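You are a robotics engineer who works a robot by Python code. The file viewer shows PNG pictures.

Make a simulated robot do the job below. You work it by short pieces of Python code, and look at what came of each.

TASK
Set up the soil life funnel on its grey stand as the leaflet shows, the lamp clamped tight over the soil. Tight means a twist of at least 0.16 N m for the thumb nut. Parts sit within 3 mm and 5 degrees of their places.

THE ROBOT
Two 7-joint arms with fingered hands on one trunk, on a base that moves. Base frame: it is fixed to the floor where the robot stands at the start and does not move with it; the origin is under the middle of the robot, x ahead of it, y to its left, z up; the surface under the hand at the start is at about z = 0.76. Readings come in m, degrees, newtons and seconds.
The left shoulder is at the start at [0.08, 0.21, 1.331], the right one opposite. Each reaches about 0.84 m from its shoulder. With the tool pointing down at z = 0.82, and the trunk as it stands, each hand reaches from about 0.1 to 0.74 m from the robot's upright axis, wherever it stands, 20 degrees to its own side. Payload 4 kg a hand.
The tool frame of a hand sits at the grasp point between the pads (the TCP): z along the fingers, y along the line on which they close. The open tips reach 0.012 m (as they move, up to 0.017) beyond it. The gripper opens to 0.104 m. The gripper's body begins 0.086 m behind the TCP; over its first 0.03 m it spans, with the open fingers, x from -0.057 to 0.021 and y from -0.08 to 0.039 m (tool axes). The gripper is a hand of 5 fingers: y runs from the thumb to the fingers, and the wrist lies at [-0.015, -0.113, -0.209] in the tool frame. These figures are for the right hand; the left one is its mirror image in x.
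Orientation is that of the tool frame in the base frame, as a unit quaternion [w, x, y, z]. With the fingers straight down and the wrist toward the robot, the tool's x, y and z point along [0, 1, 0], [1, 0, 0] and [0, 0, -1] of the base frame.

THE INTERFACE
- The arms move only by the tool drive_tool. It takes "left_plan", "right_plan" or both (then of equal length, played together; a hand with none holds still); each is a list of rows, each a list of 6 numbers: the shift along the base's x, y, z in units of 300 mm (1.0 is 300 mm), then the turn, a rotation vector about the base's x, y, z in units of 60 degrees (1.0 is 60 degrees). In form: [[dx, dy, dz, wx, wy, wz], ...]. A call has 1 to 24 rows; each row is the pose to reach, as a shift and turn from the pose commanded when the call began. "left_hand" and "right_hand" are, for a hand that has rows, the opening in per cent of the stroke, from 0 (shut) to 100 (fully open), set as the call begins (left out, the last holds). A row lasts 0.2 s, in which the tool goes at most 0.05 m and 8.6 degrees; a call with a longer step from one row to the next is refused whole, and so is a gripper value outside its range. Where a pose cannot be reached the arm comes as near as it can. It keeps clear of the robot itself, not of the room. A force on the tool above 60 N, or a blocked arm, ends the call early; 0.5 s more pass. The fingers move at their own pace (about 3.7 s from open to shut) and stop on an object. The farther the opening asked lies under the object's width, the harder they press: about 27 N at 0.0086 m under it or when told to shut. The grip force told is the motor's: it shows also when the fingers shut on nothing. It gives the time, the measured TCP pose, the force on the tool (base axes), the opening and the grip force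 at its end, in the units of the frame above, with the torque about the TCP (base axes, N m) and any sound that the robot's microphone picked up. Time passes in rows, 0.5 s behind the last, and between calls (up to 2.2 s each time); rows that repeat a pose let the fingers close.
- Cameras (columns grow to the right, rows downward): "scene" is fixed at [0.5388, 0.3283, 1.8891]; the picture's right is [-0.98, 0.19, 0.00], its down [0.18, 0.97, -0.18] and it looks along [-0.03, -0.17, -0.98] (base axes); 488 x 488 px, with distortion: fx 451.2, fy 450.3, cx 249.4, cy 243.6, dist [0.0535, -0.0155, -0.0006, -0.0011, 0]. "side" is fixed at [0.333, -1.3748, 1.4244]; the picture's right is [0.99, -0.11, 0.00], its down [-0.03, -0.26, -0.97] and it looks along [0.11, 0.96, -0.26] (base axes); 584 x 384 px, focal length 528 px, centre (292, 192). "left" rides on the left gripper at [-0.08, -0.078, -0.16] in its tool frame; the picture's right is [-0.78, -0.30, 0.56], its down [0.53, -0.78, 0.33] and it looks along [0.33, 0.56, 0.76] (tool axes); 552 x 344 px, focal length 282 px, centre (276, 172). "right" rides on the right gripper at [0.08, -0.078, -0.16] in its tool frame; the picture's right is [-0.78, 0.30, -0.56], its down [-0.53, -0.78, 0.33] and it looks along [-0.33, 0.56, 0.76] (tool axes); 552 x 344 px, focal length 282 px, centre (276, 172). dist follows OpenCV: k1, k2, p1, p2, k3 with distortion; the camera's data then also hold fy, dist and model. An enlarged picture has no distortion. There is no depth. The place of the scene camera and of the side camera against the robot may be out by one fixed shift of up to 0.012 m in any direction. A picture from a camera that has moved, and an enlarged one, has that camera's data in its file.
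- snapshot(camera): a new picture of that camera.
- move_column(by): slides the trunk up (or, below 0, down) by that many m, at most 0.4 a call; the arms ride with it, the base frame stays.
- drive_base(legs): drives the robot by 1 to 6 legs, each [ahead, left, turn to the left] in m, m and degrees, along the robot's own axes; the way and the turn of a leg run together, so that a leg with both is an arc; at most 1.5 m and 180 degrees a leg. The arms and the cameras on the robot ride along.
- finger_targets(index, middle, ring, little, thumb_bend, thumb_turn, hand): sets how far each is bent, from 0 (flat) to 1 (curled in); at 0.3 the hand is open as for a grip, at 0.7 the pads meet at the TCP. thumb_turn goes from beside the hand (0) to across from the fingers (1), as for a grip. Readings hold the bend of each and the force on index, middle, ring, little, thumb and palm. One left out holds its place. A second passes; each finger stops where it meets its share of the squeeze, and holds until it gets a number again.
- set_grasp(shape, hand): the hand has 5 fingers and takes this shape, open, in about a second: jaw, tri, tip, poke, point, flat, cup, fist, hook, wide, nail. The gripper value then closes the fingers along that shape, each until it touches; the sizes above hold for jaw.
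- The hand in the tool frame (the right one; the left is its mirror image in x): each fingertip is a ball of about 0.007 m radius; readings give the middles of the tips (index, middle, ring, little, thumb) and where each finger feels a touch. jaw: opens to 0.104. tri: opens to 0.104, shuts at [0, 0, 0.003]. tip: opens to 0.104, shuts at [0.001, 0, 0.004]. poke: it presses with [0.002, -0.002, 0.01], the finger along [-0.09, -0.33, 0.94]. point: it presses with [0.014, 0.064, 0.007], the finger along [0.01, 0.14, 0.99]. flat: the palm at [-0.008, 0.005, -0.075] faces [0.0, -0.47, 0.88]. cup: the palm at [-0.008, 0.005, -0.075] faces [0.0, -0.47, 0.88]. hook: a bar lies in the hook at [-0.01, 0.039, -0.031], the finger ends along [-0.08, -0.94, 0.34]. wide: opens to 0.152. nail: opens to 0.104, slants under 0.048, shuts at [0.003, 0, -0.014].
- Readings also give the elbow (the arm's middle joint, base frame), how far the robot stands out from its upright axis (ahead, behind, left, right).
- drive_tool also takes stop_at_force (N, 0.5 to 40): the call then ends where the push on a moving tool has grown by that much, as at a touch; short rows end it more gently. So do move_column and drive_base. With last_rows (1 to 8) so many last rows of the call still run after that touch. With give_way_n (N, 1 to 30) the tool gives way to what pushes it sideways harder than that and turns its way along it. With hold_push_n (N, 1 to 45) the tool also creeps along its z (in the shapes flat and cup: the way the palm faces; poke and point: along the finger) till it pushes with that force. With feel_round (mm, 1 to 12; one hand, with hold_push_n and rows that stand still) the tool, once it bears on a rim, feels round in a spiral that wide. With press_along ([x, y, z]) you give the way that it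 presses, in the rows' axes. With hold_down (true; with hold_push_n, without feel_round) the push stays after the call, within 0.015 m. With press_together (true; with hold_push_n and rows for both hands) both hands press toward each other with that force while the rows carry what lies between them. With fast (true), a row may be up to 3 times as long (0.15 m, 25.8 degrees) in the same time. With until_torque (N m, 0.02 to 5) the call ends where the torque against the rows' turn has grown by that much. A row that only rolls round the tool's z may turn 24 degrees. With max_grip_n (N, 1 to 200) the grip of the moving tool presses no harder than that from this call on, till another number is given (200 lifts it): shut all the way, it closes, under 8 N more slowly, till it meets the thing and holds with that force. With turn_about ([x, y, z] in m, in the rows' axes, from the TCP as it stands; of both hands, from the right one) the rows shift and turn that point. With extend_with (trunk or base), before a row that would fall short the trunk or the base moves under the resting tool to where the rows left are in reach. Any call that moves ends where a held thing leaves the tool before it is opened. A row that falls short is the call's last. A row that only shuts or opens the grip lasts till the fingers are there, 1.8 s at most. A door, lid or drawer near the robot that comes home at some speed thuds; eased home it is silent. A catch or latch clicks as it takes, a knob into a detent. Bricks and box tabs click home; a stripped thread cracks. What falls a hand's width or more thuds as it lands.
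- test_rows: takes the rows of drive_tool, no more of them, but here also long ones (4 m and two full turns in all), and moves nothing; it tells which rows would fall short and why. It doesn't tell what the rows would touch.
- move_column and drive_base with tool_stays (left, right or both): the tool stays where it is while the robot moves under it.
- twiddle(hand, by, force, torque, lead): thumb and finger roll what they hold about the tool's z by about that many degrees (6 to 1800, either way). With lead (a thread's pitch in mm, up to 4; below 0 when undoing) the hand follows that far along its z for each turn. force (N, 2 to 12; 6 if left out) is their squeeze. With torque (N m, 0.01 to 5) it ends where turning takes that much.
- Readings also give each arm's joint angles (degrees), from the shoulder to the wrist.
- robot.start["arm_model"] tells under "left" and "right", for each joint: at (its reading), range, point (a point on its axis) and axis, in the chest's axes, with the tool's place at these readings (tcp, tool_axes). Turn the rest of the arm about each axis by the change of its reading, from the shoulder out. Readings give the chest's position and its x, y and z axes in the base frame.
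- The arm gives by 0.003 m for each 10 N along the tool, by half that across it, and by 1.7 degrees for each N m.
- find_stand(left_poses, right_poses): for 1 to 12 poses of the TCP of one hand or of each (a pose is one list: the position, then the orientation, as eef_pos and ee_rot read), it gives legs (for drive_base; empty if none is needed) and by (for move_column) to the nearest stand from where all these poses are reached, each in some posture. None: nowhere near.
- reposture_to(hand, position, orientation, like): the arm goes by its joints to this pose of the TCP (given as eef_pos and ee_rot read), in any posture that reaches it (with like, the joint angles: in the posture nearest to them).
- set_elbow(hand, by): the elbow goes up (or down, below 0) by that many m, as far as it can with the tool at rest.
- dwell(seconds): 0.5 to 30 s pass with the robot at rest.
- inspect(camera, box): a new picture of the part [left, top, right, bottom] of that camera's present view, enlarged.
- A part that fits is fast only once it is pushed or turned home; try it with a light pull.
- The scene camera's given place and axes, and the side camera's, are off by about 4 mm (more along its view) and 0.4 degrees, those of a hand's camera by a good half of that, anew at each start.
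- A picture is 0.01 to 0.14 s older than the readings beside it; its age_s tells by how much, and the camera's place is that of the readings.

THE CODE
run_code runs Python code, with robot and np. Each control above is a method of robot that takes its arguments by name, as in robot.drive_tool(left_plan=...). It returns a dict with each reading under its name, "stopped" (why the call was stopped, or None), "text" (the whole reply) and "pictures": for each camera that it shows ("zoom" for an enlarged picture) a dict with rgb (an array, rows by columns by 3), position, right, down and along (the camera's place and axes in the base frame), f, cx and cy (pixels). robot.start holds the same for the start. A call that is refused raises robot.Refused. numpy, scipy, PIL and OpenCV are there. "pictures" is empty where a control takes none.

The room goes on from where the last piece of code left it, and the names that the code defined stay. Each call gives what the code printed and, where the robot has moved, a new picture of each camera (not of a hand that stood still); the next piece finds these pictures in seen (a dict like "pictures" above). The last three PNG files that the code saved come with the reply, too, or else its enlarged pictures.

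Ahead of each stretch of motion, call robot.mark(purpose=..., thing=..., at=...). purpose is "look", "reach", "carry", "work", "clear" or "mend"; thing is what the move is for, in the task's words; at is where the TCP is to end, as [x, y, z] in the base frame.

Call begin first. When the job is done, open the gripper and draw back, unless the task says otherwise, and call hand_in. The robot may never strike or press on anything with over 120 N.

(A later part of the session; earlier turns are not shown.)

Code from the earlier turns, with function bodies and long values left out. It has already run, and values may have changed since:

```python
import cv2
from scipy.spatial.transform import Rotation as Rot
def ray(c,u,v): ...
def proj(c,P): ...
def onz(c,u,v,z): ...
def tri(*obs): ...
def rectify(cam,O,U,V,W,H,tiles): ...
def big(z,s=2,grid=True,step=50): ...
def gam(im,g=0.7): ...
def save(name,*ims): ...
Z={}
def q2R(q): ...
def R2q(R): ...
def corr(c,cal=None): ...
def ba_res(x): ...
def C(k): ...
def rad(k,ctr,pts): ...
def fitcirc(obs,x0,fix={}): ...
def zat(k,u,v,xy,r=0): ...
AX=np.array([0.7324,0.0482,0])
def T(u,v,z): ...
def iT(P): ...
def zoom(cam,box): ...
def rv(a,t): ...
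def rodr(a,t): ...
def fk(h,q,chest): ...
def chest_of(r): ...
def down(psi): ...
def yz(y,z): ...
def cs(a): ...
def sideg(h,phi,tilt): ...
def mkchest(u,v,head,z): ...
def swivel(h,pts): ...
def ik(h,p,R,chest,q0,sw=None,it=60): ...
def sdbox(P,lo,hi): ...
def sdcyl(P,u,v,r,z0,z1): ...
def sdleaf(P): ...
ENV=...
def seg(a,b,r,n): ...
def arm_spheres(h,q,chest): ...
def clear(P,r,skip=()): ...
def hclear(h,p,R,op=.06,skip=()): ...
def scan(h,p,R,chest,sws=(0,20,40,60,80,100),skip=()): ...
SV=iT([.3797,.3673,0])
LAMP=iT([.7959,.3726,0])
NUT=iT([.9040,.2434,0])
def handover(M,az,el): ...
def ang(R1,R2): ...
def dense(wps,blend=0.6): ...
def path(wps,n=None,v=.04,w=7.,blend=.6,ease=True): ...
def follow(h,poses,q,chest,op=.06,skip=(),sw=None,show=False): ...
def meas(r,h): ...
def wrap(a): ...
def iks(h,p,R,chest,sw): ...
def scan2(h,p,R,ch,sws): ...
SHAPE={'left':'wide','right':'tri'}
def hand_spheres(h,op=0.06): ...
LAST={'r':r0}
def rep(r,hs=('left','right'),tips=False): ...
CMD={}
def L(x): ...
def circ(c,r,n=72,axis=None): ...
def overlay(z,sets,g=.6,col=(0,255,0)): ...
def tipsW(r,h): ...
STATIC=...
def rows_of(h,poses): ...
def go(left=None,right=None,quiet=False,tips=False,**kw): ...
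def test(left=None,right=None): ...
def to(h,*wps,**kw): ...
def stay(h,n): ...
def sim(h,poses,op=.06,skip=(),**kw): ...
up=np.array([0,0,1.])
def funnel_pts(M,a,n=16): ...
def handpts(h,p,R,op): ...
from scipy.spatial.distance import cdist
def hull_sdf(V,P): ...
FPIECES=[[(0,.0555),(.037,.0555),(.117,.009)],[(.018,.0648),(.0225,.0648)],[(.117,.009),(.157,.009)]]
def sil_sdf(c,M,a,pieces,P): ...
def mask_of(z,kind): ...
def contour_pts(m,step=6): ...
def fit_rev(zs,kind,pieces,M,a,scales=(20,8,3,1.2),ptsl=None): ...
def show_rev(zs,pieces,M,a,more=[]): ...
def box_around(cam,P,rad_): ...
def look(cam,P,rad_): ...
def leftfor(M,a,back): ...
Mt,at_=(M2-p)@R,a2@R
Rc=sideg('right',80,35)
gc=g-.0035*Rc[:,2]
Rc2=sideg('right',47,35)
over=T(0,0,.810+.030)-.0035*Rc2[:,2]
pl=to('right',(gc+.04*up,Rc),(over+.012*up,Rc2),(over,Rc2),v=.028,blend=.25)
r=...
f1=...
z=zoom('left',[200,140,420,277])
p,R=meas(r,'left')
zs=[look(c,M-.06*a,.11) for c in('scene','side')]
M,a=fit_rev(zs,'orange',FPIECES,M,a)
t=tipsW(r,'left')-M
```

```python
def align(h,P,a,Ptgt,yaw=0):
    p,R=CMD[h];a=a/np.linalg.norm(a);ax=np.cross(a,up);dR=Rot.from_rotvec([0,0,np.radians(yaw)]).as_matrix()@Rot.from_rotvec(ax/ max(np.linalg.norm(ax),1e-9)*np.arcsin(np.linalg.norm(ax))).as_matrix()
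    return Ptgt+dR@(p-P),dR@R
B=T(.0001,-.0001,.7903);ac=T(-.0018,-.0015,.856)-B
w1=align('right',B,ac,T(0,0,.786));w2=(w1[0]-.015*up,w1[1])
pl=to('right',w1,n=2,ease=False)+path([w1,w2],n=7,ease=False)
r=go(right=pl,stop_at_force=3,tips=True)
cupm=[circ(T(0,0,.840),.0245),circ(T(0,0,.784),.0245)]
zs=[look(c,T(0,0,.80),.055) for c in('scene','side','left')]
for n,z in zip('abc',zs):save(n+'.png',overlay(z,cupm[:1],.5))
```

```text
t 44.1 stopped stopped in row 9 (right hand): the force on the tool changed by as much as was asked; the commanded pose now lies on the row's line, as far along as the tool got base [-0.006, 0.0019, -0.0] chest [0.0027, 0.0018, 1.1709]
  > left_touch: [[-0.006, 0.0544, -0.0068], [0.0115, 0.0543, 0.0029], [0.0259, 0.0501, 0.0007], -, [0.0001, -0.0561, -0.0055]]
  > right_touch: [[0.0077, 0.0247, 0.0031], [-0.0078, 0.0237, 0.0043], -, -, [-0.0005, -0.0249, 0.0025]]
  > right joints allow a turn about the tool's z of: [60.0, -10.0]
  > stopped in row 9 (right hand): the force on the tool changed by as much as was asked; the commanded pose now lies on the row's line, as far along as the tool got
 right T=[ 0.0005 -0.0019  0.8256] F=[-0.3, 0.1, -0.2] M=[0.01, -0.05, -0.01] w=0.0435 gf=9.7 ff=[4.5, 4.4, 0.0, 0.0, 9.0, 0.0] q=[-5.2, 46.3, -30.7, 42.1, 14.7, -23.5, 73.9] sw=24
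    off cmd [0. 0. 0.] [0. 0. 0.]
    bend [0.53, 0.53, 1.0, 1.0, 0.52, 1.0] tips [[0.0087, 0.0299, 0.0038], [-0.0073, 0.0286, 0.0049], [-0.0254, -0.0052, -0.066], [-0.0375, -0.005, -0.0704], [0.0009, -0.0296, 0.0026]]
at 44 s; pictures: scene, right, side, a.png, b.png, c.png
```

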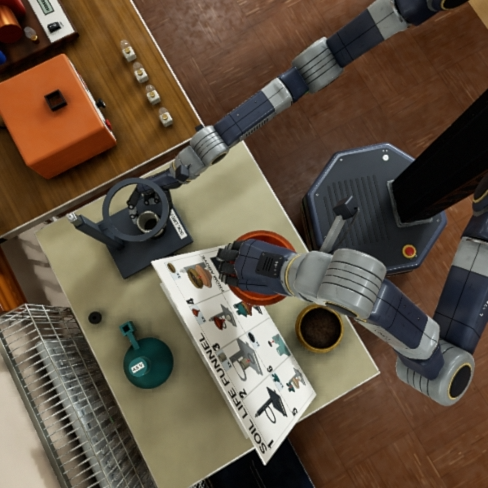

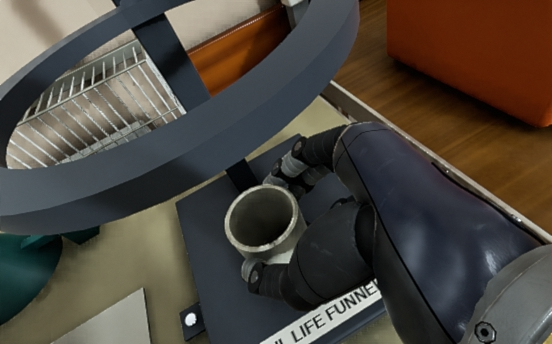

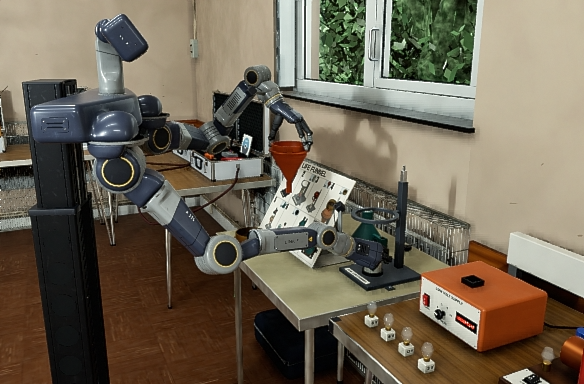

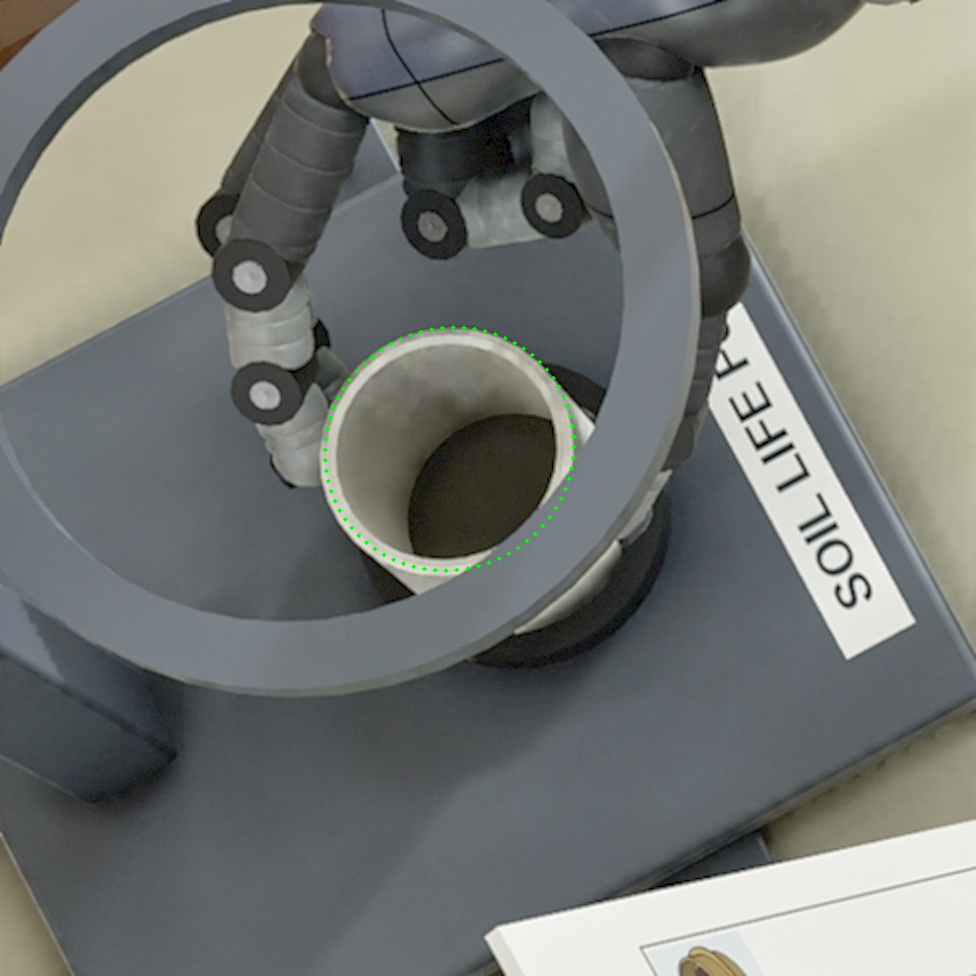

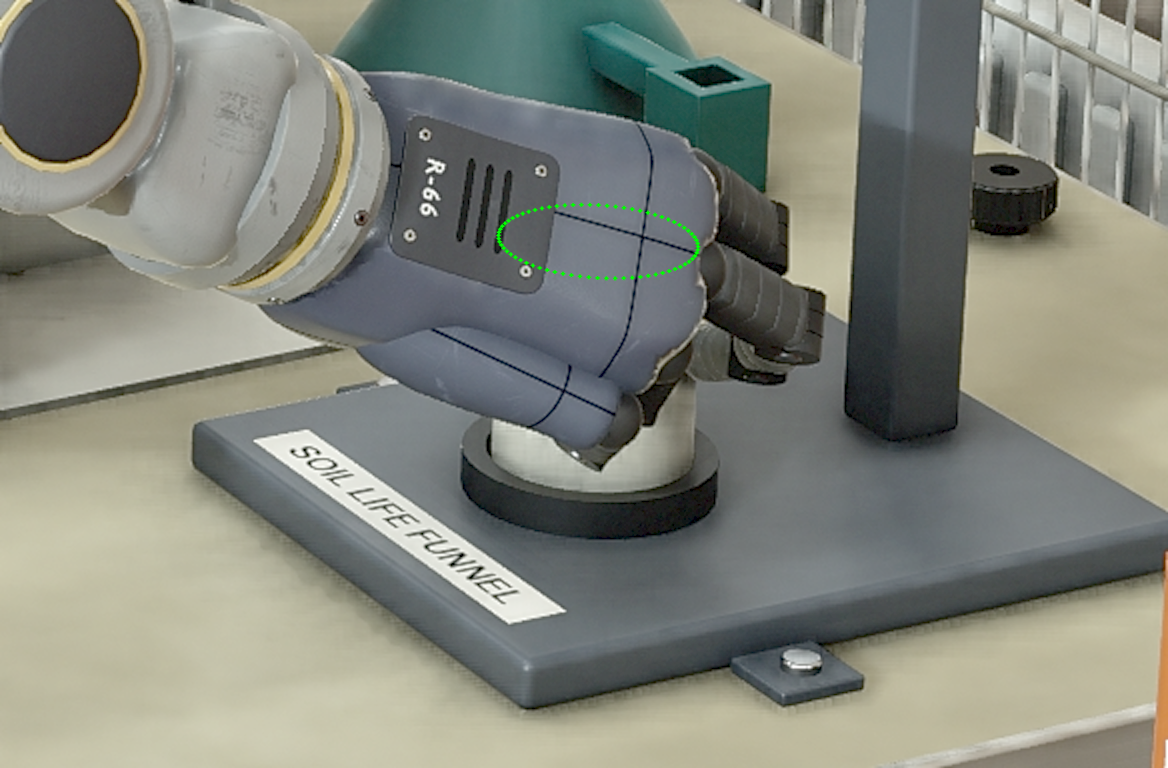

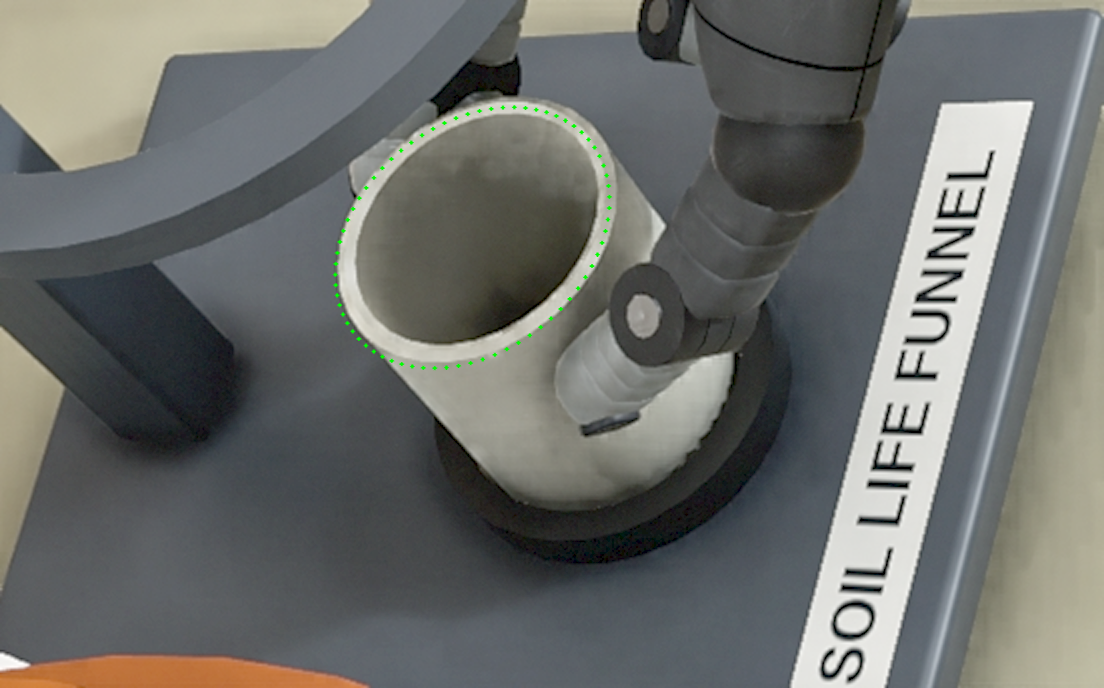

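```python
del ENV['cup0']
ENV['cup1']=lambda P:sdcyl(P,0,0,.025,.76,.84)
def key(h,p,R,ch,sws,skip=()):
    out=[]
    for sw in sws:
        qs=[q for q in iks(h,p,R,ch,sw) if q[5]<0]
        if qs: out.append(f"sw{sw}:{np.round(qs[0]).astype(int).tolist()} {clear(*arm_spheres(h,qs[0],ch),skip)[1]}")
    return ' | '.join(out)
SHAPE['left']='tri'
for psi in(-40,-60,-80,-100): print(psi,'lamp',hclear('left',T(LAMP[0],LAMP[1],.852),down(psi),.07,('lamp0',)),'nut',hclear('left',T(NUT[0],NUT[1],.775),down(psi),.045,('table','lamp0')))
for st in [(-.52,.2,-20,1.36),(-.42,.22,-30,1.38),(-.42,.22,-40,1.38),(-.40,.22,-30,1.40),(-.40,.22,-45,1.42)]:
    ch=mkchest(*st);print('STAND',st)
    print(' funover',key('left',T(0,0,1.125),down(-65),ch,(40,60,80)))
    print(' Rsieve',key('right',T(SV[0],SV[1],.796),down(65),ch,(10,30,50)))
    print(' Rsvplace',key('right',T(0,0,1.0),down(65),ch,(10,30,50)))
    for psi in(-70,-90):
        print(' lamp',psi,key('left',T(LAMP[0],LAMP[1],.852),down(psi),ch,(40,60,80)))
        print('  place',key('left',T(0,0,1.19),down(psi+88.5),ch,(40,60,80)))
    print(' nut',key('left',T(NUT[0],NUT[1],.775),down(-60),ch,(60,80,100)))
    print('  place',key('left',T(.095,0,1.1),down(-60),ch,(60,80,100)))
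```

```text
-40 lamp ('leaflet', -0.005) nut ('cage', 0.026)
-60 lamp ('leaflet', -0.001) nut ('cage', 0.024)
-80 lamp ('leaflet', 0.017) nut ('cage', 0.028)
-100 lamp ('leaflet', 0.048) nut ('cage', 0.035)
STAND (-0.52, 0.2, -20, 1.36)
 funover sw40:[13, 57, -50, 81, 46, -80, 0] 0.15 | sw60:[20, 68, -68, 81, 59, -69, 8] 0.167 | sw80:[23, 81, -85, 81, 72, -58, 14] 0.216
 Rsieve sw10:[-66, 29, -16, 42, 17, -34, -15] 0.164 | sw30:[-54, 33, -44, 42, 26, -31, -2] 0.163 | sw50:[-47, 39, -69, 42, 34, -28, 10] 0.163
 Rsvplace sw10:[-4, 46, -13, 54, 44, -86, -68] 0.152 | sw30:[7, 50, -39, 54, 61, -79, -63] 0.152 | sw50:[14, 57, -61, 54, 78, -70, -60] 0.152
 lamp -70 sw40:[26, 57, -41, 7, 81, -57, -93] 0.04 | sw60:[27, 58, -62, 7, 101, -56, -93] 0.044 | sw80:[27, 59, -82, 7, 122, -55, -94] 0.048
  place sw80:[-2, 88, -79, 69, 47, -109, 99] 0.254
 lamp -90 
  place sw40:[-7, 66, -45, 78, 11, -111, 62] 0.178 | sw60:[1, 76, -63, 78, 30, -106, 74] 0.197 | sw80:[5, 88, -79, 78, 48, -99, 84] 0.248
 nut 
  place sw60:[15, 71, -66, 58, 63, -62, -4] 0.174 | sw80:[17, 80, -84, 58, 78, -53, 0] 0.197 | sw100:[17, 90, -102, 58, 95, -43, 1] 0.197
STAND (-0.42, 0.22, -30, 1.38)
 funover sw40:[25, 47, -61, 105, 35, -86, 18] 0.079 | sw60:[32, 61, -77, 105, 46, -76, 30] 0.126 | sw80:[33, 77, -90, 105, 54, -64, 41] 0.206
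 Rsieve sw10:[-75, 19, -22, 52, 10, -33, -4] 0.163 | sw30:[-56, 24, -57, 52, 14, -31, 12] 0.163 | sw50:[-49, 32, -81, 52, 17, -29, 29] 0.164
 Rsvplace sw10:[-6, 35, -17, 69, 45, -91, -69] 0.152 | sw30:[10, 41, -46, 69, 61, -82, -62] 0.152 | sw50:[19, 50, -68, 69, 76, -71, -58] 0.152
 lamp -70 sw40:[71, 32, -68, 59, 67, -58, -72] 0.016 | sw60:[75, 42, -88, 59, 83, -49, -68] 0.033 | sw80:[73, 52, -104, 59, 101, -39, -69] 0.052
  place 
 lamp -90 sw40:[60, 38, -58, 47, 72, -70, -93] 0.031 | sw60:[64, 45, -79, 47, 90, -62, -92] 0.049 | sw80:[65, 53, -98, 47, 109, -54, -93] 0.071
  place sw80:[9, 84, -81, 96, 49, -112, 105] 0.24
 nut sw60:[16, 47, -62, 4, 110, -31, -83] 0.034 | sw80:[16, 48, -82, 4, 131, -30, -83] 0.04 | sw100:[16, 49, -102, 4, 152, -29, -84] 0.045
  place sw60:[33, 62, -75, 89, 49, -67, 20] 0.128 | sw80:[35, 76, -90, 89, 59, -56, 29] 0.194 | sw100:[33, 89, -104, 89, 68, -44, 37] 0.194
STAND (-0.42, 0.22, -40, 1.38)
 funover sw40:[42, 44, -66, 113, 35, -89, 20] 0.067 | sw60:[48, 60, -81, 113, 45, -78, 32] 0.121 | sw80:[49, 77, -92, 113, 52, -65, 44] 0.207
 Rsieve sw10:[-81, 21, -19, 49, 17, -33, -15] 0.164 | sw30:[-65, 26, -53, 49, 22, -30, 0] 0.163 | sw50:[-58, 34, -77, 49, 27, -26, 16] 0.164
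 Rsvplace sw10:[-19, 42, -14, 57, 45, -88, -72] 0.151 | sw30:[-6, 46, -40, 57, 62, -80, -67] 0.152 | sw50:[1, 54, -63, 57, 79, -71, -63] 0.152
 lamp -70 sw40:[92, 31, -73, 63, 67, -61, -75] 0.014 | sw60:[94, 41, -92, 63, 82, -51, -71] 0.031 | sw80:[92, 51, -107, 63, 100, -40, -72] 0.051
  place 
 lamp -90 sw40:[80, 35, -62, 52, 71, -73, -94] 0.027 | sw60:[84, 43, -83, 52, 88, -64, -93] 0.046 | sw80:[83, 52, -101, 52, 107, -55, -94] 0.07
  place 
 nut sw60:[44, 41, -72, 25, 95, -29, -68] 0.026 | sw80:[45, 46, -92, 25, 117, -25, -70] 0.042 | sw100:[44, 50, -111, 25, 143, -21, -78] 0.058
  place sw60:[50, 60, -78, 98, 48, -69, 22] 0.121 | sw80:[51, 75, -92, 98, 56, -57, 32] 0.194 | sw100:[49, 90, -105, 98, 63, -44, 42] 0.194
STAND (-0.4, 0.22, -30, 1.4)
 funover sw40:[26, 44, -66, 107, 32, -84, 20] 0.085 | sw60:[32, 59, -81, 107, 42, -75, 33] 0.137 | sw80:[33, 75, -94, 107, 49, -63, 46] 0.219
 Rsieve sw10:[-78, 18, -22, 49, 7, -29, 1] 0.163 | sw30:[-59, 23, -57, 49, 10, -28, 18] 0.164 | sw50:[-53, 31, -81, 49, 12, -26, 36] 0.163
 Rsvplace sw10:[-3, 30, -18, 72, 45, -90, -70] 0.152 | sw30:[15, 37, -50, 72, 60, -80, -63] 0.152 | sw50:[23, 47, -72, 72, 75, -69, -59] 0.152
 lamp -70 sw40:[76, 30, -72, 59, 67, -56, -73] 0.022 | sw60:[78, 40, -91, 59, 83, -46, -70] 0.038 | sw80:[76, 49, -107, 59, 100, -36, -70] 0.056
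  place 
 lamp -90 sw40:[63, 34, -61, 48, 72, -68, -94] 0.037 | sw60:[67, 42, -82, 48, 89, -60, -93] 0.056 | sw80:[67, 50, -100, 48, 108, -52, -94] 0.077
  place sw80:[7, 82, -84, 98, 48, -113, 109] 0.251
 nut sw60:[16, 45, -62, 5, 113, -28, -85] 0.041 | sw80:[16, 45, -82, 5, 134, -28, -86] 0.047 | sw100:[16, 46, -102, 5, 155, -27, -88] 0.053
  place sw60:[34, 59, -78, 91, 45, -66, 23] 0.137 | sw80:[35, 73, -93, 91, 54, -55, 34] 0.194 | sw100:[32, 87, -107, 91, 61, -43, 44] 0.194
STAND (-0.4, 0.22, -45, 1.42)
 funover sw40:[57, 38, -80, 118, 29, -83, 22] 0.089 | sw60:[58, 55, -92, 118, 36, -74, 36] 0.145 | sw80:[56, 72, -101, 118, 42, -63, 51] 0.232
 Rsieve sw10:[-89, 23, -17, 38, 22, -24, -20] 0.164 | sw30:[-76, 27, -47, 38, 27, -22, -5] 0.163 | sw50:[-69, 32, -72, 38, 30, -19, 11] 0.163
 Rsvplace sw10:[-23, 41, -14, 52, 45, -83, -78] 0.15 | sw30:[-12, 45, -41, 52, 62, -76, -72] 0.151 | sw50:[-4, 52, -63, 52, 79, -68, -69] 0.152
 lamp -70 sw40:[104, 27, -77, 60, 68, -58, -83] 0.027 | sw60:[105, 37, -96, 60, 84, -48, -80] 0.041 | sw80:[102, 47, -111, 60, 102, -38, -80] 0.058
  place 
 lamp -90 sw40:[90, 31, -65, 50, 70, -70, -101] 0.043 | sw60:[93, 39, -86, 50, 88, -62, -99] 0.06 | sw80:[92, 48, -103, 50, 107, -53, -101] 0.079
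  place 
 nut sw60:[48, 37, -72, 21, 105, -26, -81] 0.042 | sw80:[49, 41, -92, 21, 128, -23, -85] 0.054 | sw100:[48, 44, -111, 21, 155, -21, -93] 0.066
  place sw60:[61, 55, -87, 103, 41, -66, 25] 0.142 | sw80:[60, 71, -99, 103, 47, -55, 38] 0.194 | sw100:[56, 86, -111, 103, 51, -43, 51] 0.193
at 44 s; pictures: none, as the robot has not moved
```

```python
SHAPE['left']='wide'
r=LAST['r'];ch0=chest_of(r)
BST=(-.42,.217,-35.);DZ=.18
bx,by,bh=r['robot x, y, heading']
def ride(pose,f=1.):
    b0=np.array([bx,by,0]);b1=T(BST[0],BST[1],0);dh=np.radians(BST[2]+18.5-bh)*f
    Rz=Rot.from_rotvec([0,0,dh]).as_matrix()
    return (b0+(b1-b0)*f+Rz@(pose[0]-b0)+DZ*up,Rz@pose[1])
def unride(pose):
    b0=np.array([bx,by,0]);b1=T(BST[0],BST[1],0);Rz=Rot.from_rotvec([0,0,np.radians(BST[2]+18.5-bh)]).as_matrix()
    return (b0+Rz.T@(pose[0]-DZ*up-b1),Rz.T@pose[1])
chB=ride(ch0)
pc,Rcc=CMD['right'];hz=Rcc[:,2].copy();hz[2]=0;hz/=np.linalg.norm(hz)
restR=(T(-.27,-.12,.92),sideg('right',62,45))
plR=to('right',(pc-.06*hz+.012*up,Rcc),restR,n=13,blend=.3)
preL=unride((T(-.01,.005,1.23),down(-65)));print(iT(preL[0]))
plL=to('left',preL,n=13)
qR=sim('right',plR,.07);qL=sim('left',plL,.11)
def body(h,q,ch,op):
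    p,R,_,_=fk(h,q,ch);P,r_=handpts(h,p,R,op);A,ra=arm_spheres(h,q,ch);return np.vstack([P,A]),np.r_[r_,ra]
def selfclear(plL,plR,qL,qR,ch,opL=.11,opR=.1,funnel=False):
    out=[]
    for l,rr in zip(plL,plR):
        qL,_=ik('left',*l,ch,qL);qR,_=ik('right',*rr,ch,qR)
        A,ra=body('left',qL,ch,opL);B,rb=body('right',qR,ch,opR)
        if funnel:
            F=funnel_pts(l[0]-.007*l[1][:,2],-l[1][:,2]);A=np.vstack([A,F]);ra=np.r_[ra,np.zeros(len(F))]
        out.append(round(float((cdist(A,B)-ra[:,None]-rb).min()),3))
    return out
print(selfclear(plL,plR,np.array(r['left_joint angles']),np.array(r['right_joint angles']),ch0,funnel=True))
for f in(0,.5,1):
    l=ride(preL,f);rr=ride(restR,f);print(f,iT(l[0]),clear(funnel_pts(l[0],up),0),iT(rr[0]),hclear('right',*rr))
l=ride(preL);rr=ride(restR)
pl1=path([l,(T(0,0,1.0),down(-65))],n=24);follow('left',pl1,qL,chB,.11)
SHAPE['right']='wide'
pl2=path([rr,(T(-.24,.02,1.0),down(55)),(T(SV[0],SV[1],.87),down(65))],n=24);q=follow('right',pl2,qR,chB,.15)
print(selfclear(pl1,pl2,qL,qR,chB,funnel=True))
q=follow('right',path([pl2[-1],(T(SV[0],SV[1],.796),down(65))]),q,chB,.135,('sieve0',))
q=follow('right',path([(T(SV[0],SV[1],.796),down(65)),(T(SV[0],SV[1]-.02,.87),down(65)),(T(-.17,.06,1.05),down(65)),(T(0,0,1.05),down(65)),(T(0,0,1.0),down(65))]),q,chB,.105,('sieve0',))
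SHAPE['right']='tri'
```

```text
[-0.2616  0.1036  1.05  ]
  right n=13 q=[45, 20, -36, 106, 45, -75, 27] sw=12 err=0.0000 dq=8 arm=('ring', 0.106) hand=('cup1', 0.005) minq2=20 minq6=24 elbow=[-0.6738 -0.1202  0.883 ]
  left n=13 q=[33, 78, -60, 112, 64, -93, 37] sw=62 err=0.0001 dq=3 arm=('sieve0', 0.222) hand=('leaflet', 0.132) minq2=78 minq6=93 elbow=[-0.2899  0.4514  1.1005]
[0.198, 0.197, 0.196, 0.189, 0.181, 0.175, 0.171, 0.168, 0.168, 0.171, 0.176, 0.172, 0.169]
0 [-0.2616  0.1036  1.23  ] ('ring', 0.234) [-0.27 -0.12  1.1 ] ('ring', 0.237)
0.5 [-0.1313  0.0527  1.23  ] ('ring', 0.131) [-0.1717 -0.1673  1.1   ] ('ring', 0.207)
1 [-0.01   0.005  1.23 ] ('post', 0.085) [-0.0815 -0.207   1.1   ] ('ring', 0.188)
  left n=24 q=[47, 50, -93, 105, 33, -65, 30] sw=57 err=0.0000 dq=2 arm=('leaflet', 0.057) hand=('post', 0.015) minq2=50 minq6=65 elbow=[-0.0097  0.4044  1.1581]
  right n=24 q=[42, -47, -84, 72, -18, -50, -58] sw=-65 err=0.0001 dq=9 arm=('leaflet', 0.209) hand=('sieve0', 0.057) minq2=1 minq6=50 elbow=[-0.5425  0.2054  1.149 ]
[0.169, 0.169, 0.164, 0.14, 0.119, 0.101, 0.084, 0.075, 0.069, 0.073, 0.072, 0.072, 0.08, 0.097, 0.112, 0.106, 0.107, 0.118, 0.133, 0.15, 0.154, 0.145, 0.142, 0.142]
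  right n=4 q=[48, -42, -85, 57, -12, -38, -62] sw=-66 err=0.0000 dq=5 arm=('leaflet', 0.173) hand=('table', 0.023) minq2=42 minq6=38 elbow=[-0.517   0.1923  1.1293]
  right n=19 q=[107, -66, -92, 73, -33, -100, -113] sw=-74 err=0.1289 dq=23 arm=('post', 0.124) hand=('post', 0.015) minq2=26 minq6=41 elbow=[-0.2681  0.1787  1.2285]
at 44 s; pictures: none, as the robot has not moved
```

```python
robot.mark(purpose='clear',thing='cup',at=L(restR[0]))
plR2=stay('right',4)+plR
plL2=to('left',preL,n=len(plR2))
print(selfclear(plL2,plR2,np.array(r['left_joint angles']),np.array(r['right_joint angles']),ch0,funnel=True))
if test(plL2,plR2):
    r=go(left=plL2,right=plR2,right_hand=70,tips=True)
    zs=[look(c,T(0,0,.81),.06) for c in('scene','side')]
    for n,z in zip('abc',zs):save(n+'.png',overlay(z,cupm[:1],.5))
```

```text
[0.195, 0.188, 0.179, 0.17, 0.164, 0.161, 0.162, 0.158, 0.153, 0.151, 0.151, 0.153, 0.156, 0.163, 0.172, 0.17, 0.169]
['every row is in reach']
t 48.4 stopped None base [-0.006, 0.0019, -0.0] chest [0.003, 0.0003, 1.1704]
  > left_touch: [[-0.0059, 0.0544, -0.0072], [0.0109, 0.0543, 0.0028], [0.0258, 0.05, 0.0011], -, [0.0004, -0.0558, -0.0049]]
  > left joints allow a turn about the tool's z of: [150.0, -90.0]
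  > right joints allow a turn about the tool's z of: [140.0, -190.0]
 left T=[-0.2586  0.1033  1.0489] F=[0.4, 0.0, -0.6] M=[0.01, 0.01, -0.03] w=0.1107 gf=15.1 ff=[9.2, 2.9, 2.5, 0.0, 15.2, 0.0] q=[33.1, 78.3, -59.9, 111.7, 64.2, -94.0, 37.0] sw=62
    off cmd [ 0.003  -0.0003 -0.0011] [ 0.3142  0.1809 -0.0978]
    bend [0.28, 0.3, 0.34, 0.35, 0.38, 0.97] tips [[-0.0058, 0.0619, 0.002], [0.0113, 0.0598, 0.0032], [0.0267, 0.0551, 0.0014], [0.0432, 0.0537, -0.0171], [0.0002, -0.0609, 0.0002]]
 right T=[-0.2713 -0.1194  0.9202] F=[0.0, 0.3, 0.2] M=[0.04, 0.02, 0.01] w=0.0736 gf=0.1 ff=[0.0, 0.0, 0.0, 0.1, 0.0, 0.0] q=[44.4, 18.6, -34.6, 107.3, 44.4, -75.6, 25.6] sw=11
    off cmd [-0.0013  0.0006  0.0002] [-0.3547 -0.1196  0.3482]
    bend [0.42, 0.42, 0.95, 0.96, 0.42, 0.99] tips [[0.0077, 0.0431, 0.0042], [-0.0085, 0.0429, 0.0041], [-0.0248, -0.0064, -0.0565], [-0.0366, -0.0084, -0.0614], [0.0, -0.0451, 0.0027]]
at 48 s; pictures: scene, right, left, side, a.png, b.png
```

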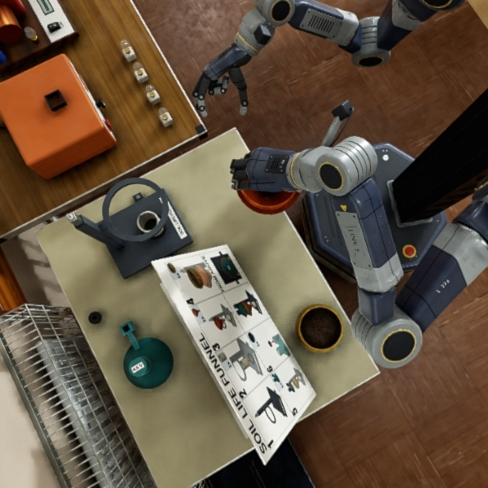

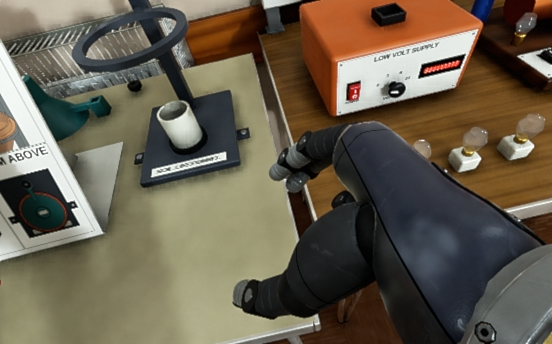

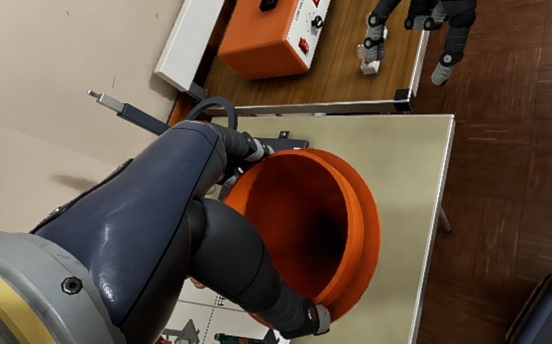

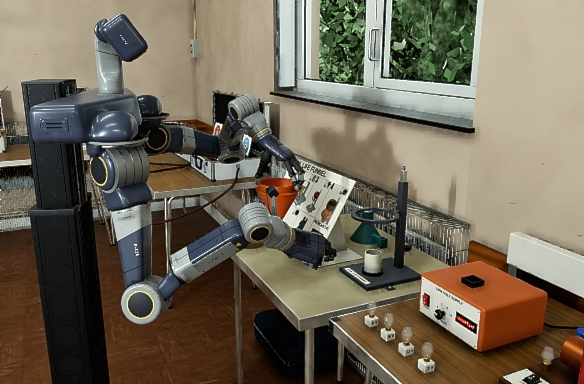

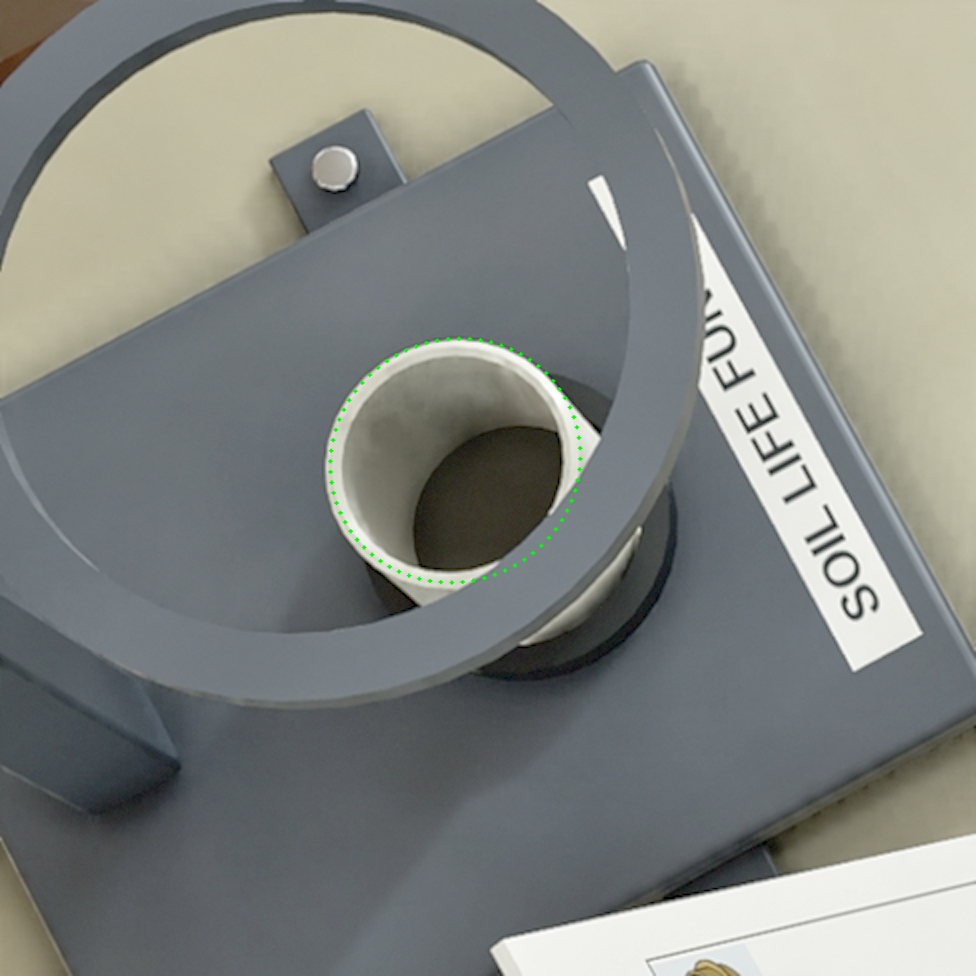

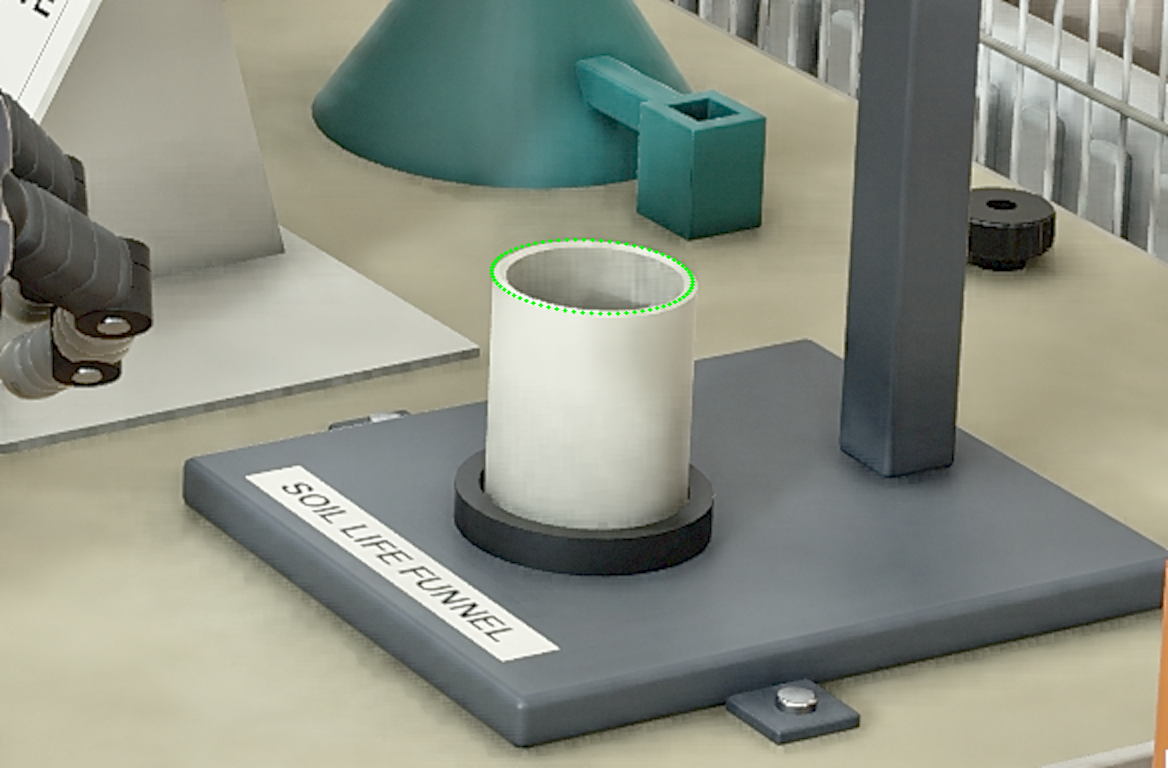

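```python
sl=dict(seen['left']);sl['cam']='left';print('leg foot',iT(onz(corr(sl),446,229,0.01)))
Z['l9_stud']=zoom('left',[70,65,220,158]);Z['l9_b']=zoom('left',[250,90,470,227])
def leg(u,v,head):
    x,y,h=LAST['r']['robot x, y, heading'];d=T(u,v,0)-[x,y,0];th=np.radians(head+18.5-h)
    d=Rot.from_rotvec([0,0,-np.radians(h)-th/2]).apply(d)/np.sinc(th/2/np.pi)
    return L([d[0],d[1],np.degrees(th)])
robot.mark(purpose='carry',thing='funnel',at=L(T(0,0,.974)))
r=robot.move_column(by=DZ);rep(r)
lg=leg(-.50,.217,-35);print(lg)
r=robot.drive_base(legs=[lg]);rep(r);print(iT(r['robot x, y, heading'][:2]+[0]))
```

```text
leg foot [-0.2434 -0.083   0.01  ]
t 51.2 stopped None base [-0.006, 0.0019, -0.0] chest [0.0045, -0.0004, 1.3504]
  > left_touch: [[-0.0059, 0.0545, -0.0064], [0.0111, 0.0543, 0.0034], [0.0261, 0.0504, 0.0006], -, [0.0, -0.0559, -0.0055]]
 left T=[-0.2584  0.104   1.2293] F=[-0.5, 0.2, -0.1] M=[0.01, -0.02, 0.0] w=0.1106 gf=15.0 ff=[8.9, 2.7, 2.4, 0.1, 14.5, 0.1] q=[33.2, 78.5, -60.1, 111.6, 64.3, -93.8, 37.1] sw=63
    off cmd [0.0032 0.0004 0.1793] [0.314  0.1808 0.0015]
 right T=[-0.2713 -0.1194  1.0984] F=[0.1, -0.1, -0.7] M=[-0.02, 0.03, 0.03] w=0.0736 gf=0.0 ff=[0.0, 0.1, 0.0, 0.0, 0.0, 0.0] q=[45.1, 18.8, -35.4, 107.2, 44.5, -75.4, 25.8] sw=11
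    off cmd [-0.0013  0.0006  0.1784] [-0.3547 -0.1196  0.3482]
[0.18057738152044134, 0.12092042955850552, -16.5]
t 53.5 stopped None base [0.1902, 0.0877, -16.4] chest [0.2003, 0.0908, 1.3508]
  > left_touch: [[-0.006, 0.0546, -0.0071], [0.0107, 0.0541, 0.0029], [0.026, 0.0507, 0.0015], -, [-0.0001, -0.0567, -0.0046]]
 left T=[-0.0851  0.0028  1.2282] F=[-0.1, -0.1, -1.4] M=[-0.02, 0.0, -0.02] w=0.1106 gf=15.3 ff=[8.9, 2.7, 2.4, 0.1, 14.5, 0.0] q=[33.2, 78.5, -60.0, 111.7, 64.3, -93.9, 37.2] sw=63
    off cmd [ 0.1765 -0.1007  0.1782] [  0.4278   0.2044 -16.5673]
 right T=[-0.1599 -0.208   1.0995] F=[0.8, 0.1, -0.9] M=[-0.01, 0.0, 0.03] w=0.0736 gf=0.0 ff=[0.1, 0.0, 0.0, 0.1, 0.0, 0.0] q=[45.1, 19.0, -35.3, 107.2, 44.8, -75.7, 26.1] sw=12
    off cmd [ 0.1101 -0.088   0.1795] [  0.1633   0.0554 -16.1942]
[-0.5016  0.2095  0.    ]
at 53 s; pictures: scene, right, left, side, 211_zoom.png, 212_zoom.png
```

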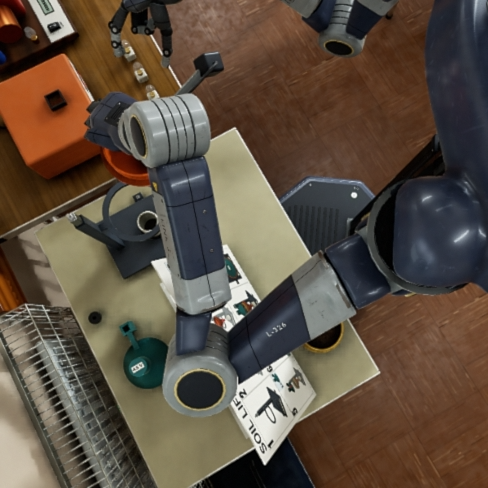

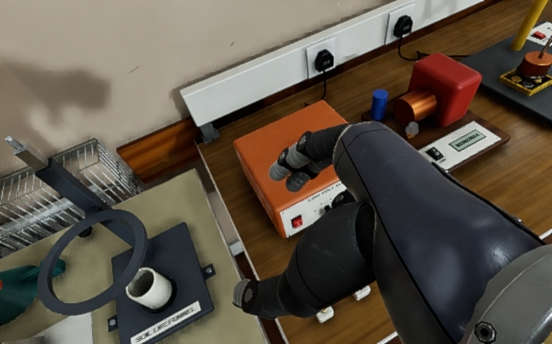

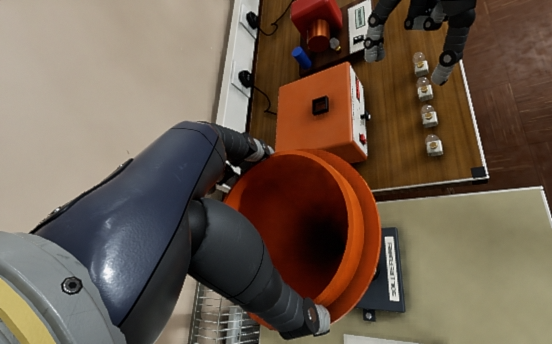

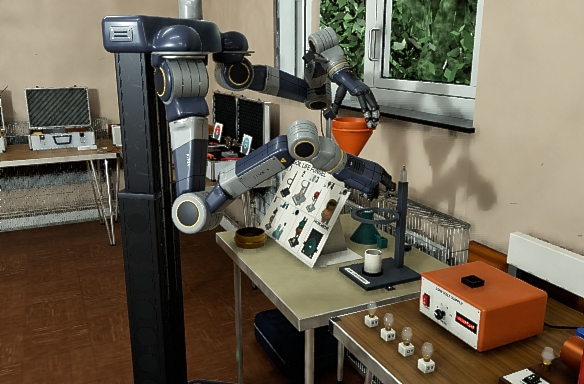

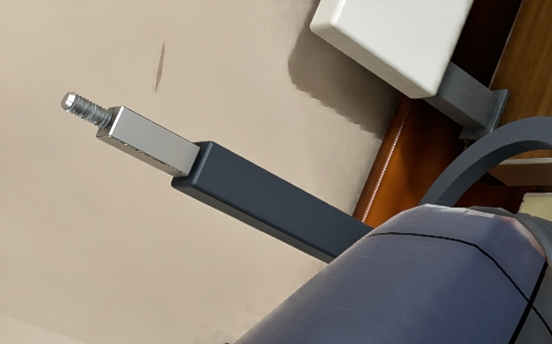

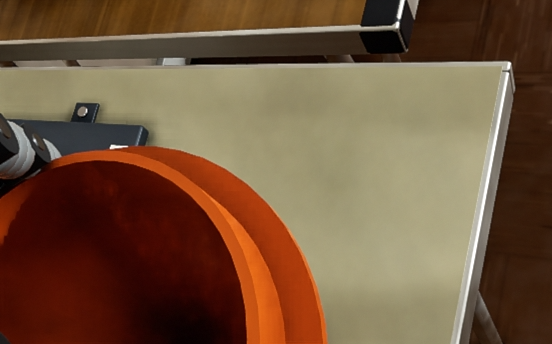

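```python
CMD['left']=meas(r,'left');CMD['right']=meas(r,'right')
p,R=meas(r,'left');M=p+R@np.array([.003,-.001,-.0066]);a=up.copy()
Z['r10']=zoom('right',[0,120,358,344]);Z['l10']=zoom('left',[330,206,552,344])
save('a.png',overlay(Z['r10'],STATIC));save('b.png',overlay(Z['l10'],STATIC))
z=look('side',M-.05*up,.1);save('c.png',overlay(z,[funnel_pts(M,a,32),tipsW(r,'left')]))
```

```text
at 53 s; pictures: a.png, b.png, c.png
```

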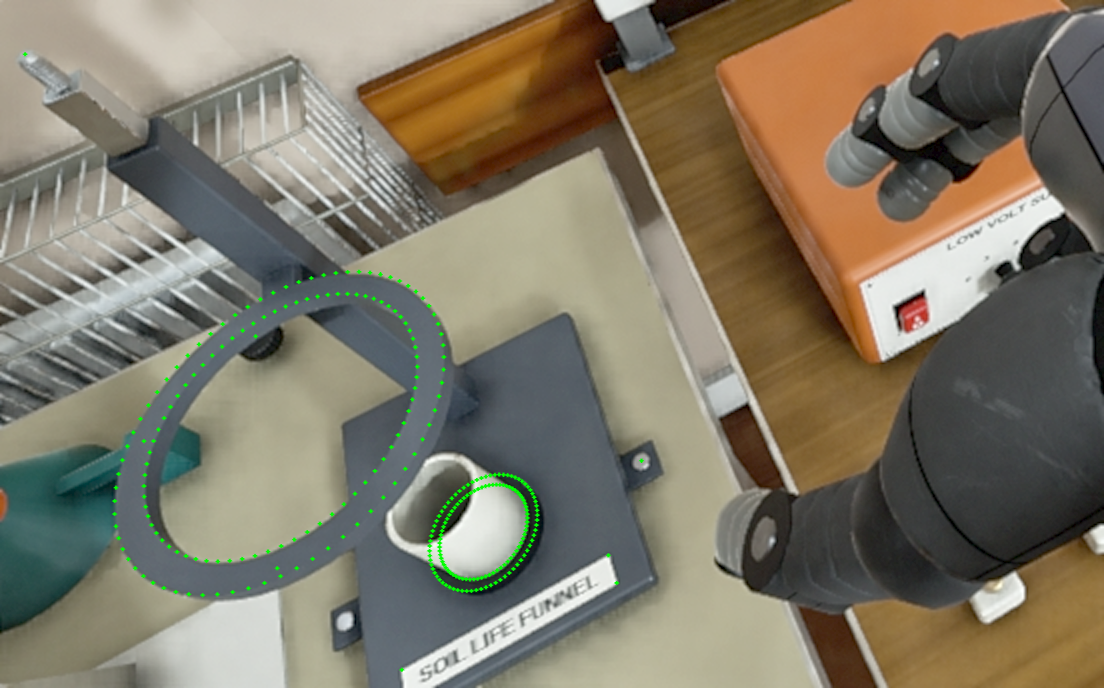

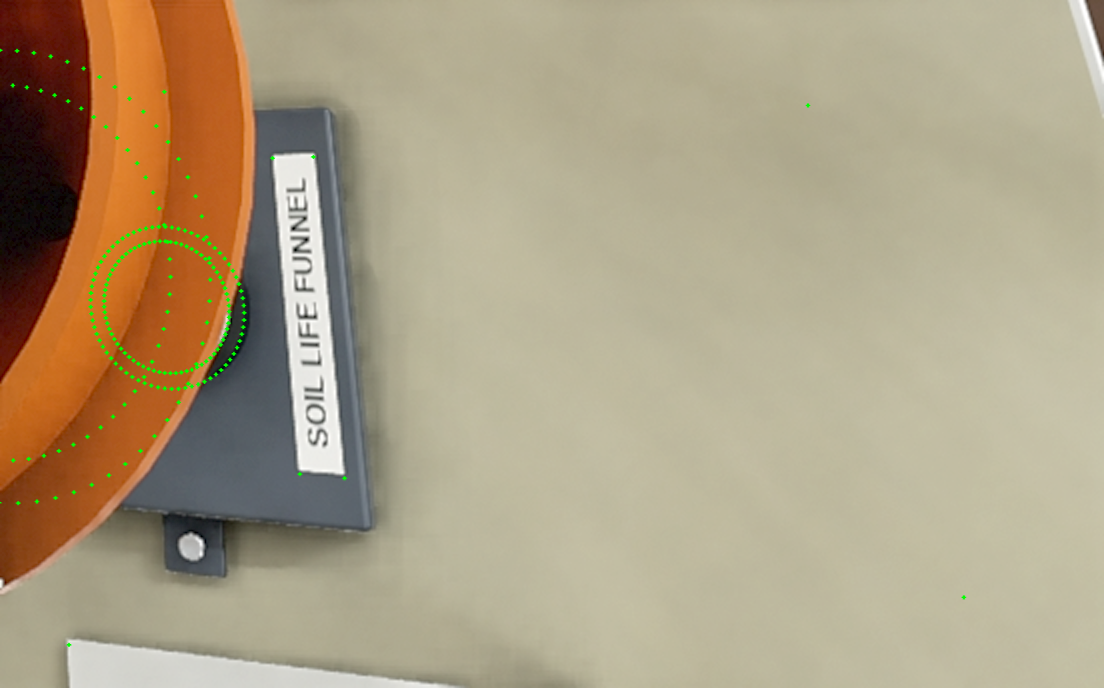

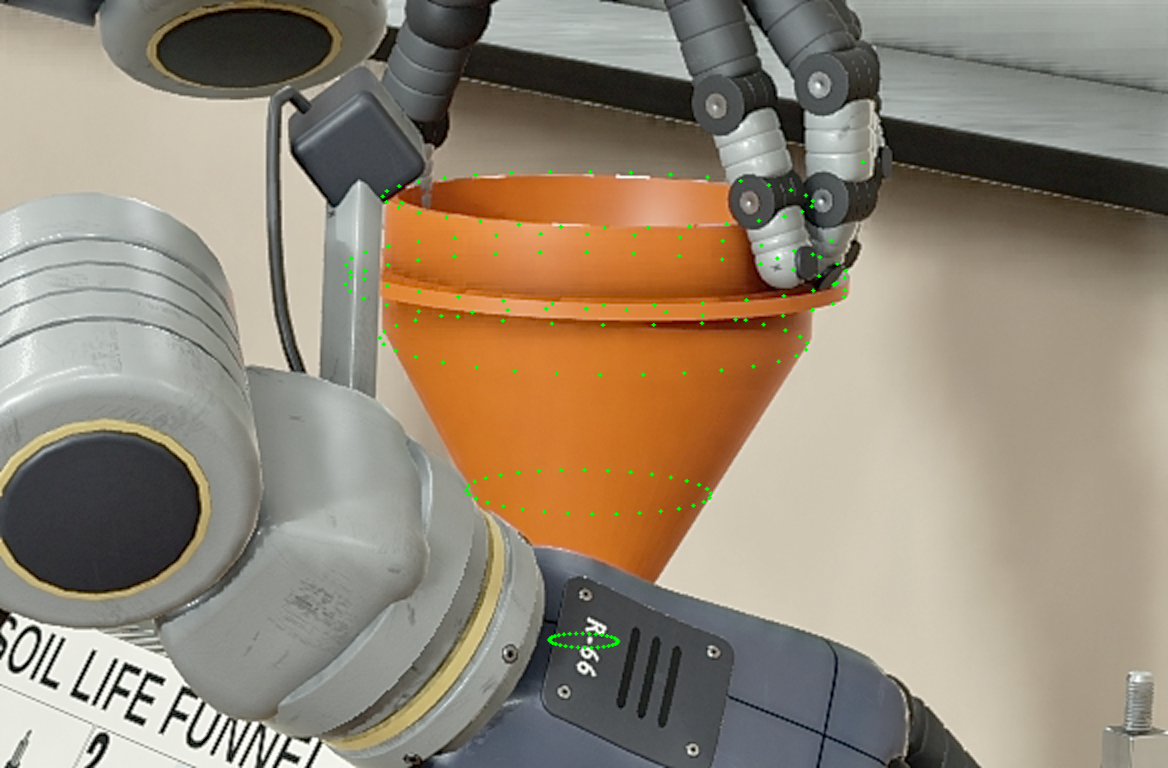

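```python
Mt=np.array([.0031,-.001,-.0066]);at_=np.array([.028,-.01,-.9996])
M=p+R@Mt;a=R@at_
w1=align('left',M,a,T(-.003,0,1.13));w2=align('left',M,a,T(0,0,1.004))
pl=to('left',w1,w2,v=.03,blend=.4);sim('left',pl,.11,('ring',))
print(min((clear(funnel_pts(p_+R_@Mt,R_@at_,32),0,('ring','cup1')) for p_,R_ in pl),key=lambda x:x[1]))
robot.mark(purpose='carry',thing='funnel',at=L(w2[0]-.023*up))
r=go(left=pl,tips=True)
M=T(0,0,1.004);a=up.copy()
zs=[look(c,M-.06*a,.11) for c in('scene','side','right')]
M,a=fit_rev(zs,'orange',FPIECES,M,a,scales=(8,3,1.2))
show_rev(zs,FPIECES,M,a,STATIC[:2])
```

```text
left n=11 q=[45, 51, -84, 93, 41, -61, 15] sw=57 err=0.0000 dq=4 arm=('leaflet', 0.098) hand=('post', 0.019) minq2=51 minq6=61 elbow=[-0.0827  0.397   1.1625]
('post', 0.02)
t 56.1 stopped None base [0.1901, 0.0877, -16.4] chest [0.1992, 0.0906, 1.3506]
  > left_touch: [[-0.006, 0.054, -0.0069], [0.0111, 0.0541, 0.0026], [0.0263, 0.0504, 0.0009], -, [0.0008, -0.0562, -0.0051]]
  > left joints allow a turn about the tool's z of: [170.0, -160.0]
 left T=[-0.001  -0.0017  0.9985] F=[0.1, -0.3, -1.3] M=[0.0, 0.0, 0.03] w=0.1106 gf=14.8 ff=[9.0, 2.8, 2.4, 0.0, 14.5, 0.0] q=[45.8, 51.6, -84.7, 94.3, 40.8, -61.6, 16.0] sw=57
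    off cmd [0.0013 0.0004 0.0012] [-0.102   0.1271 -0.006 ]
    bend [0.28, 0.3, 0.34, 0.35, 0.38, 0.97] tips [[-0.0069, 0.0604, 0.0017], [0.0115, 0.0594, 0.0028], [0.0272, 0.0551, 0.0013], [0.0432, 0.0537, -0.0171], [0.0007, -0.0615, -0.0001]]
fit n [100, 184, 189] rms 1.33 M [0.0009 0.0008 1.0069] a [0.0016 0.0001 1.    ]
at 56 s; pictures: scene, left, side, a.png, b.png, c.png
```

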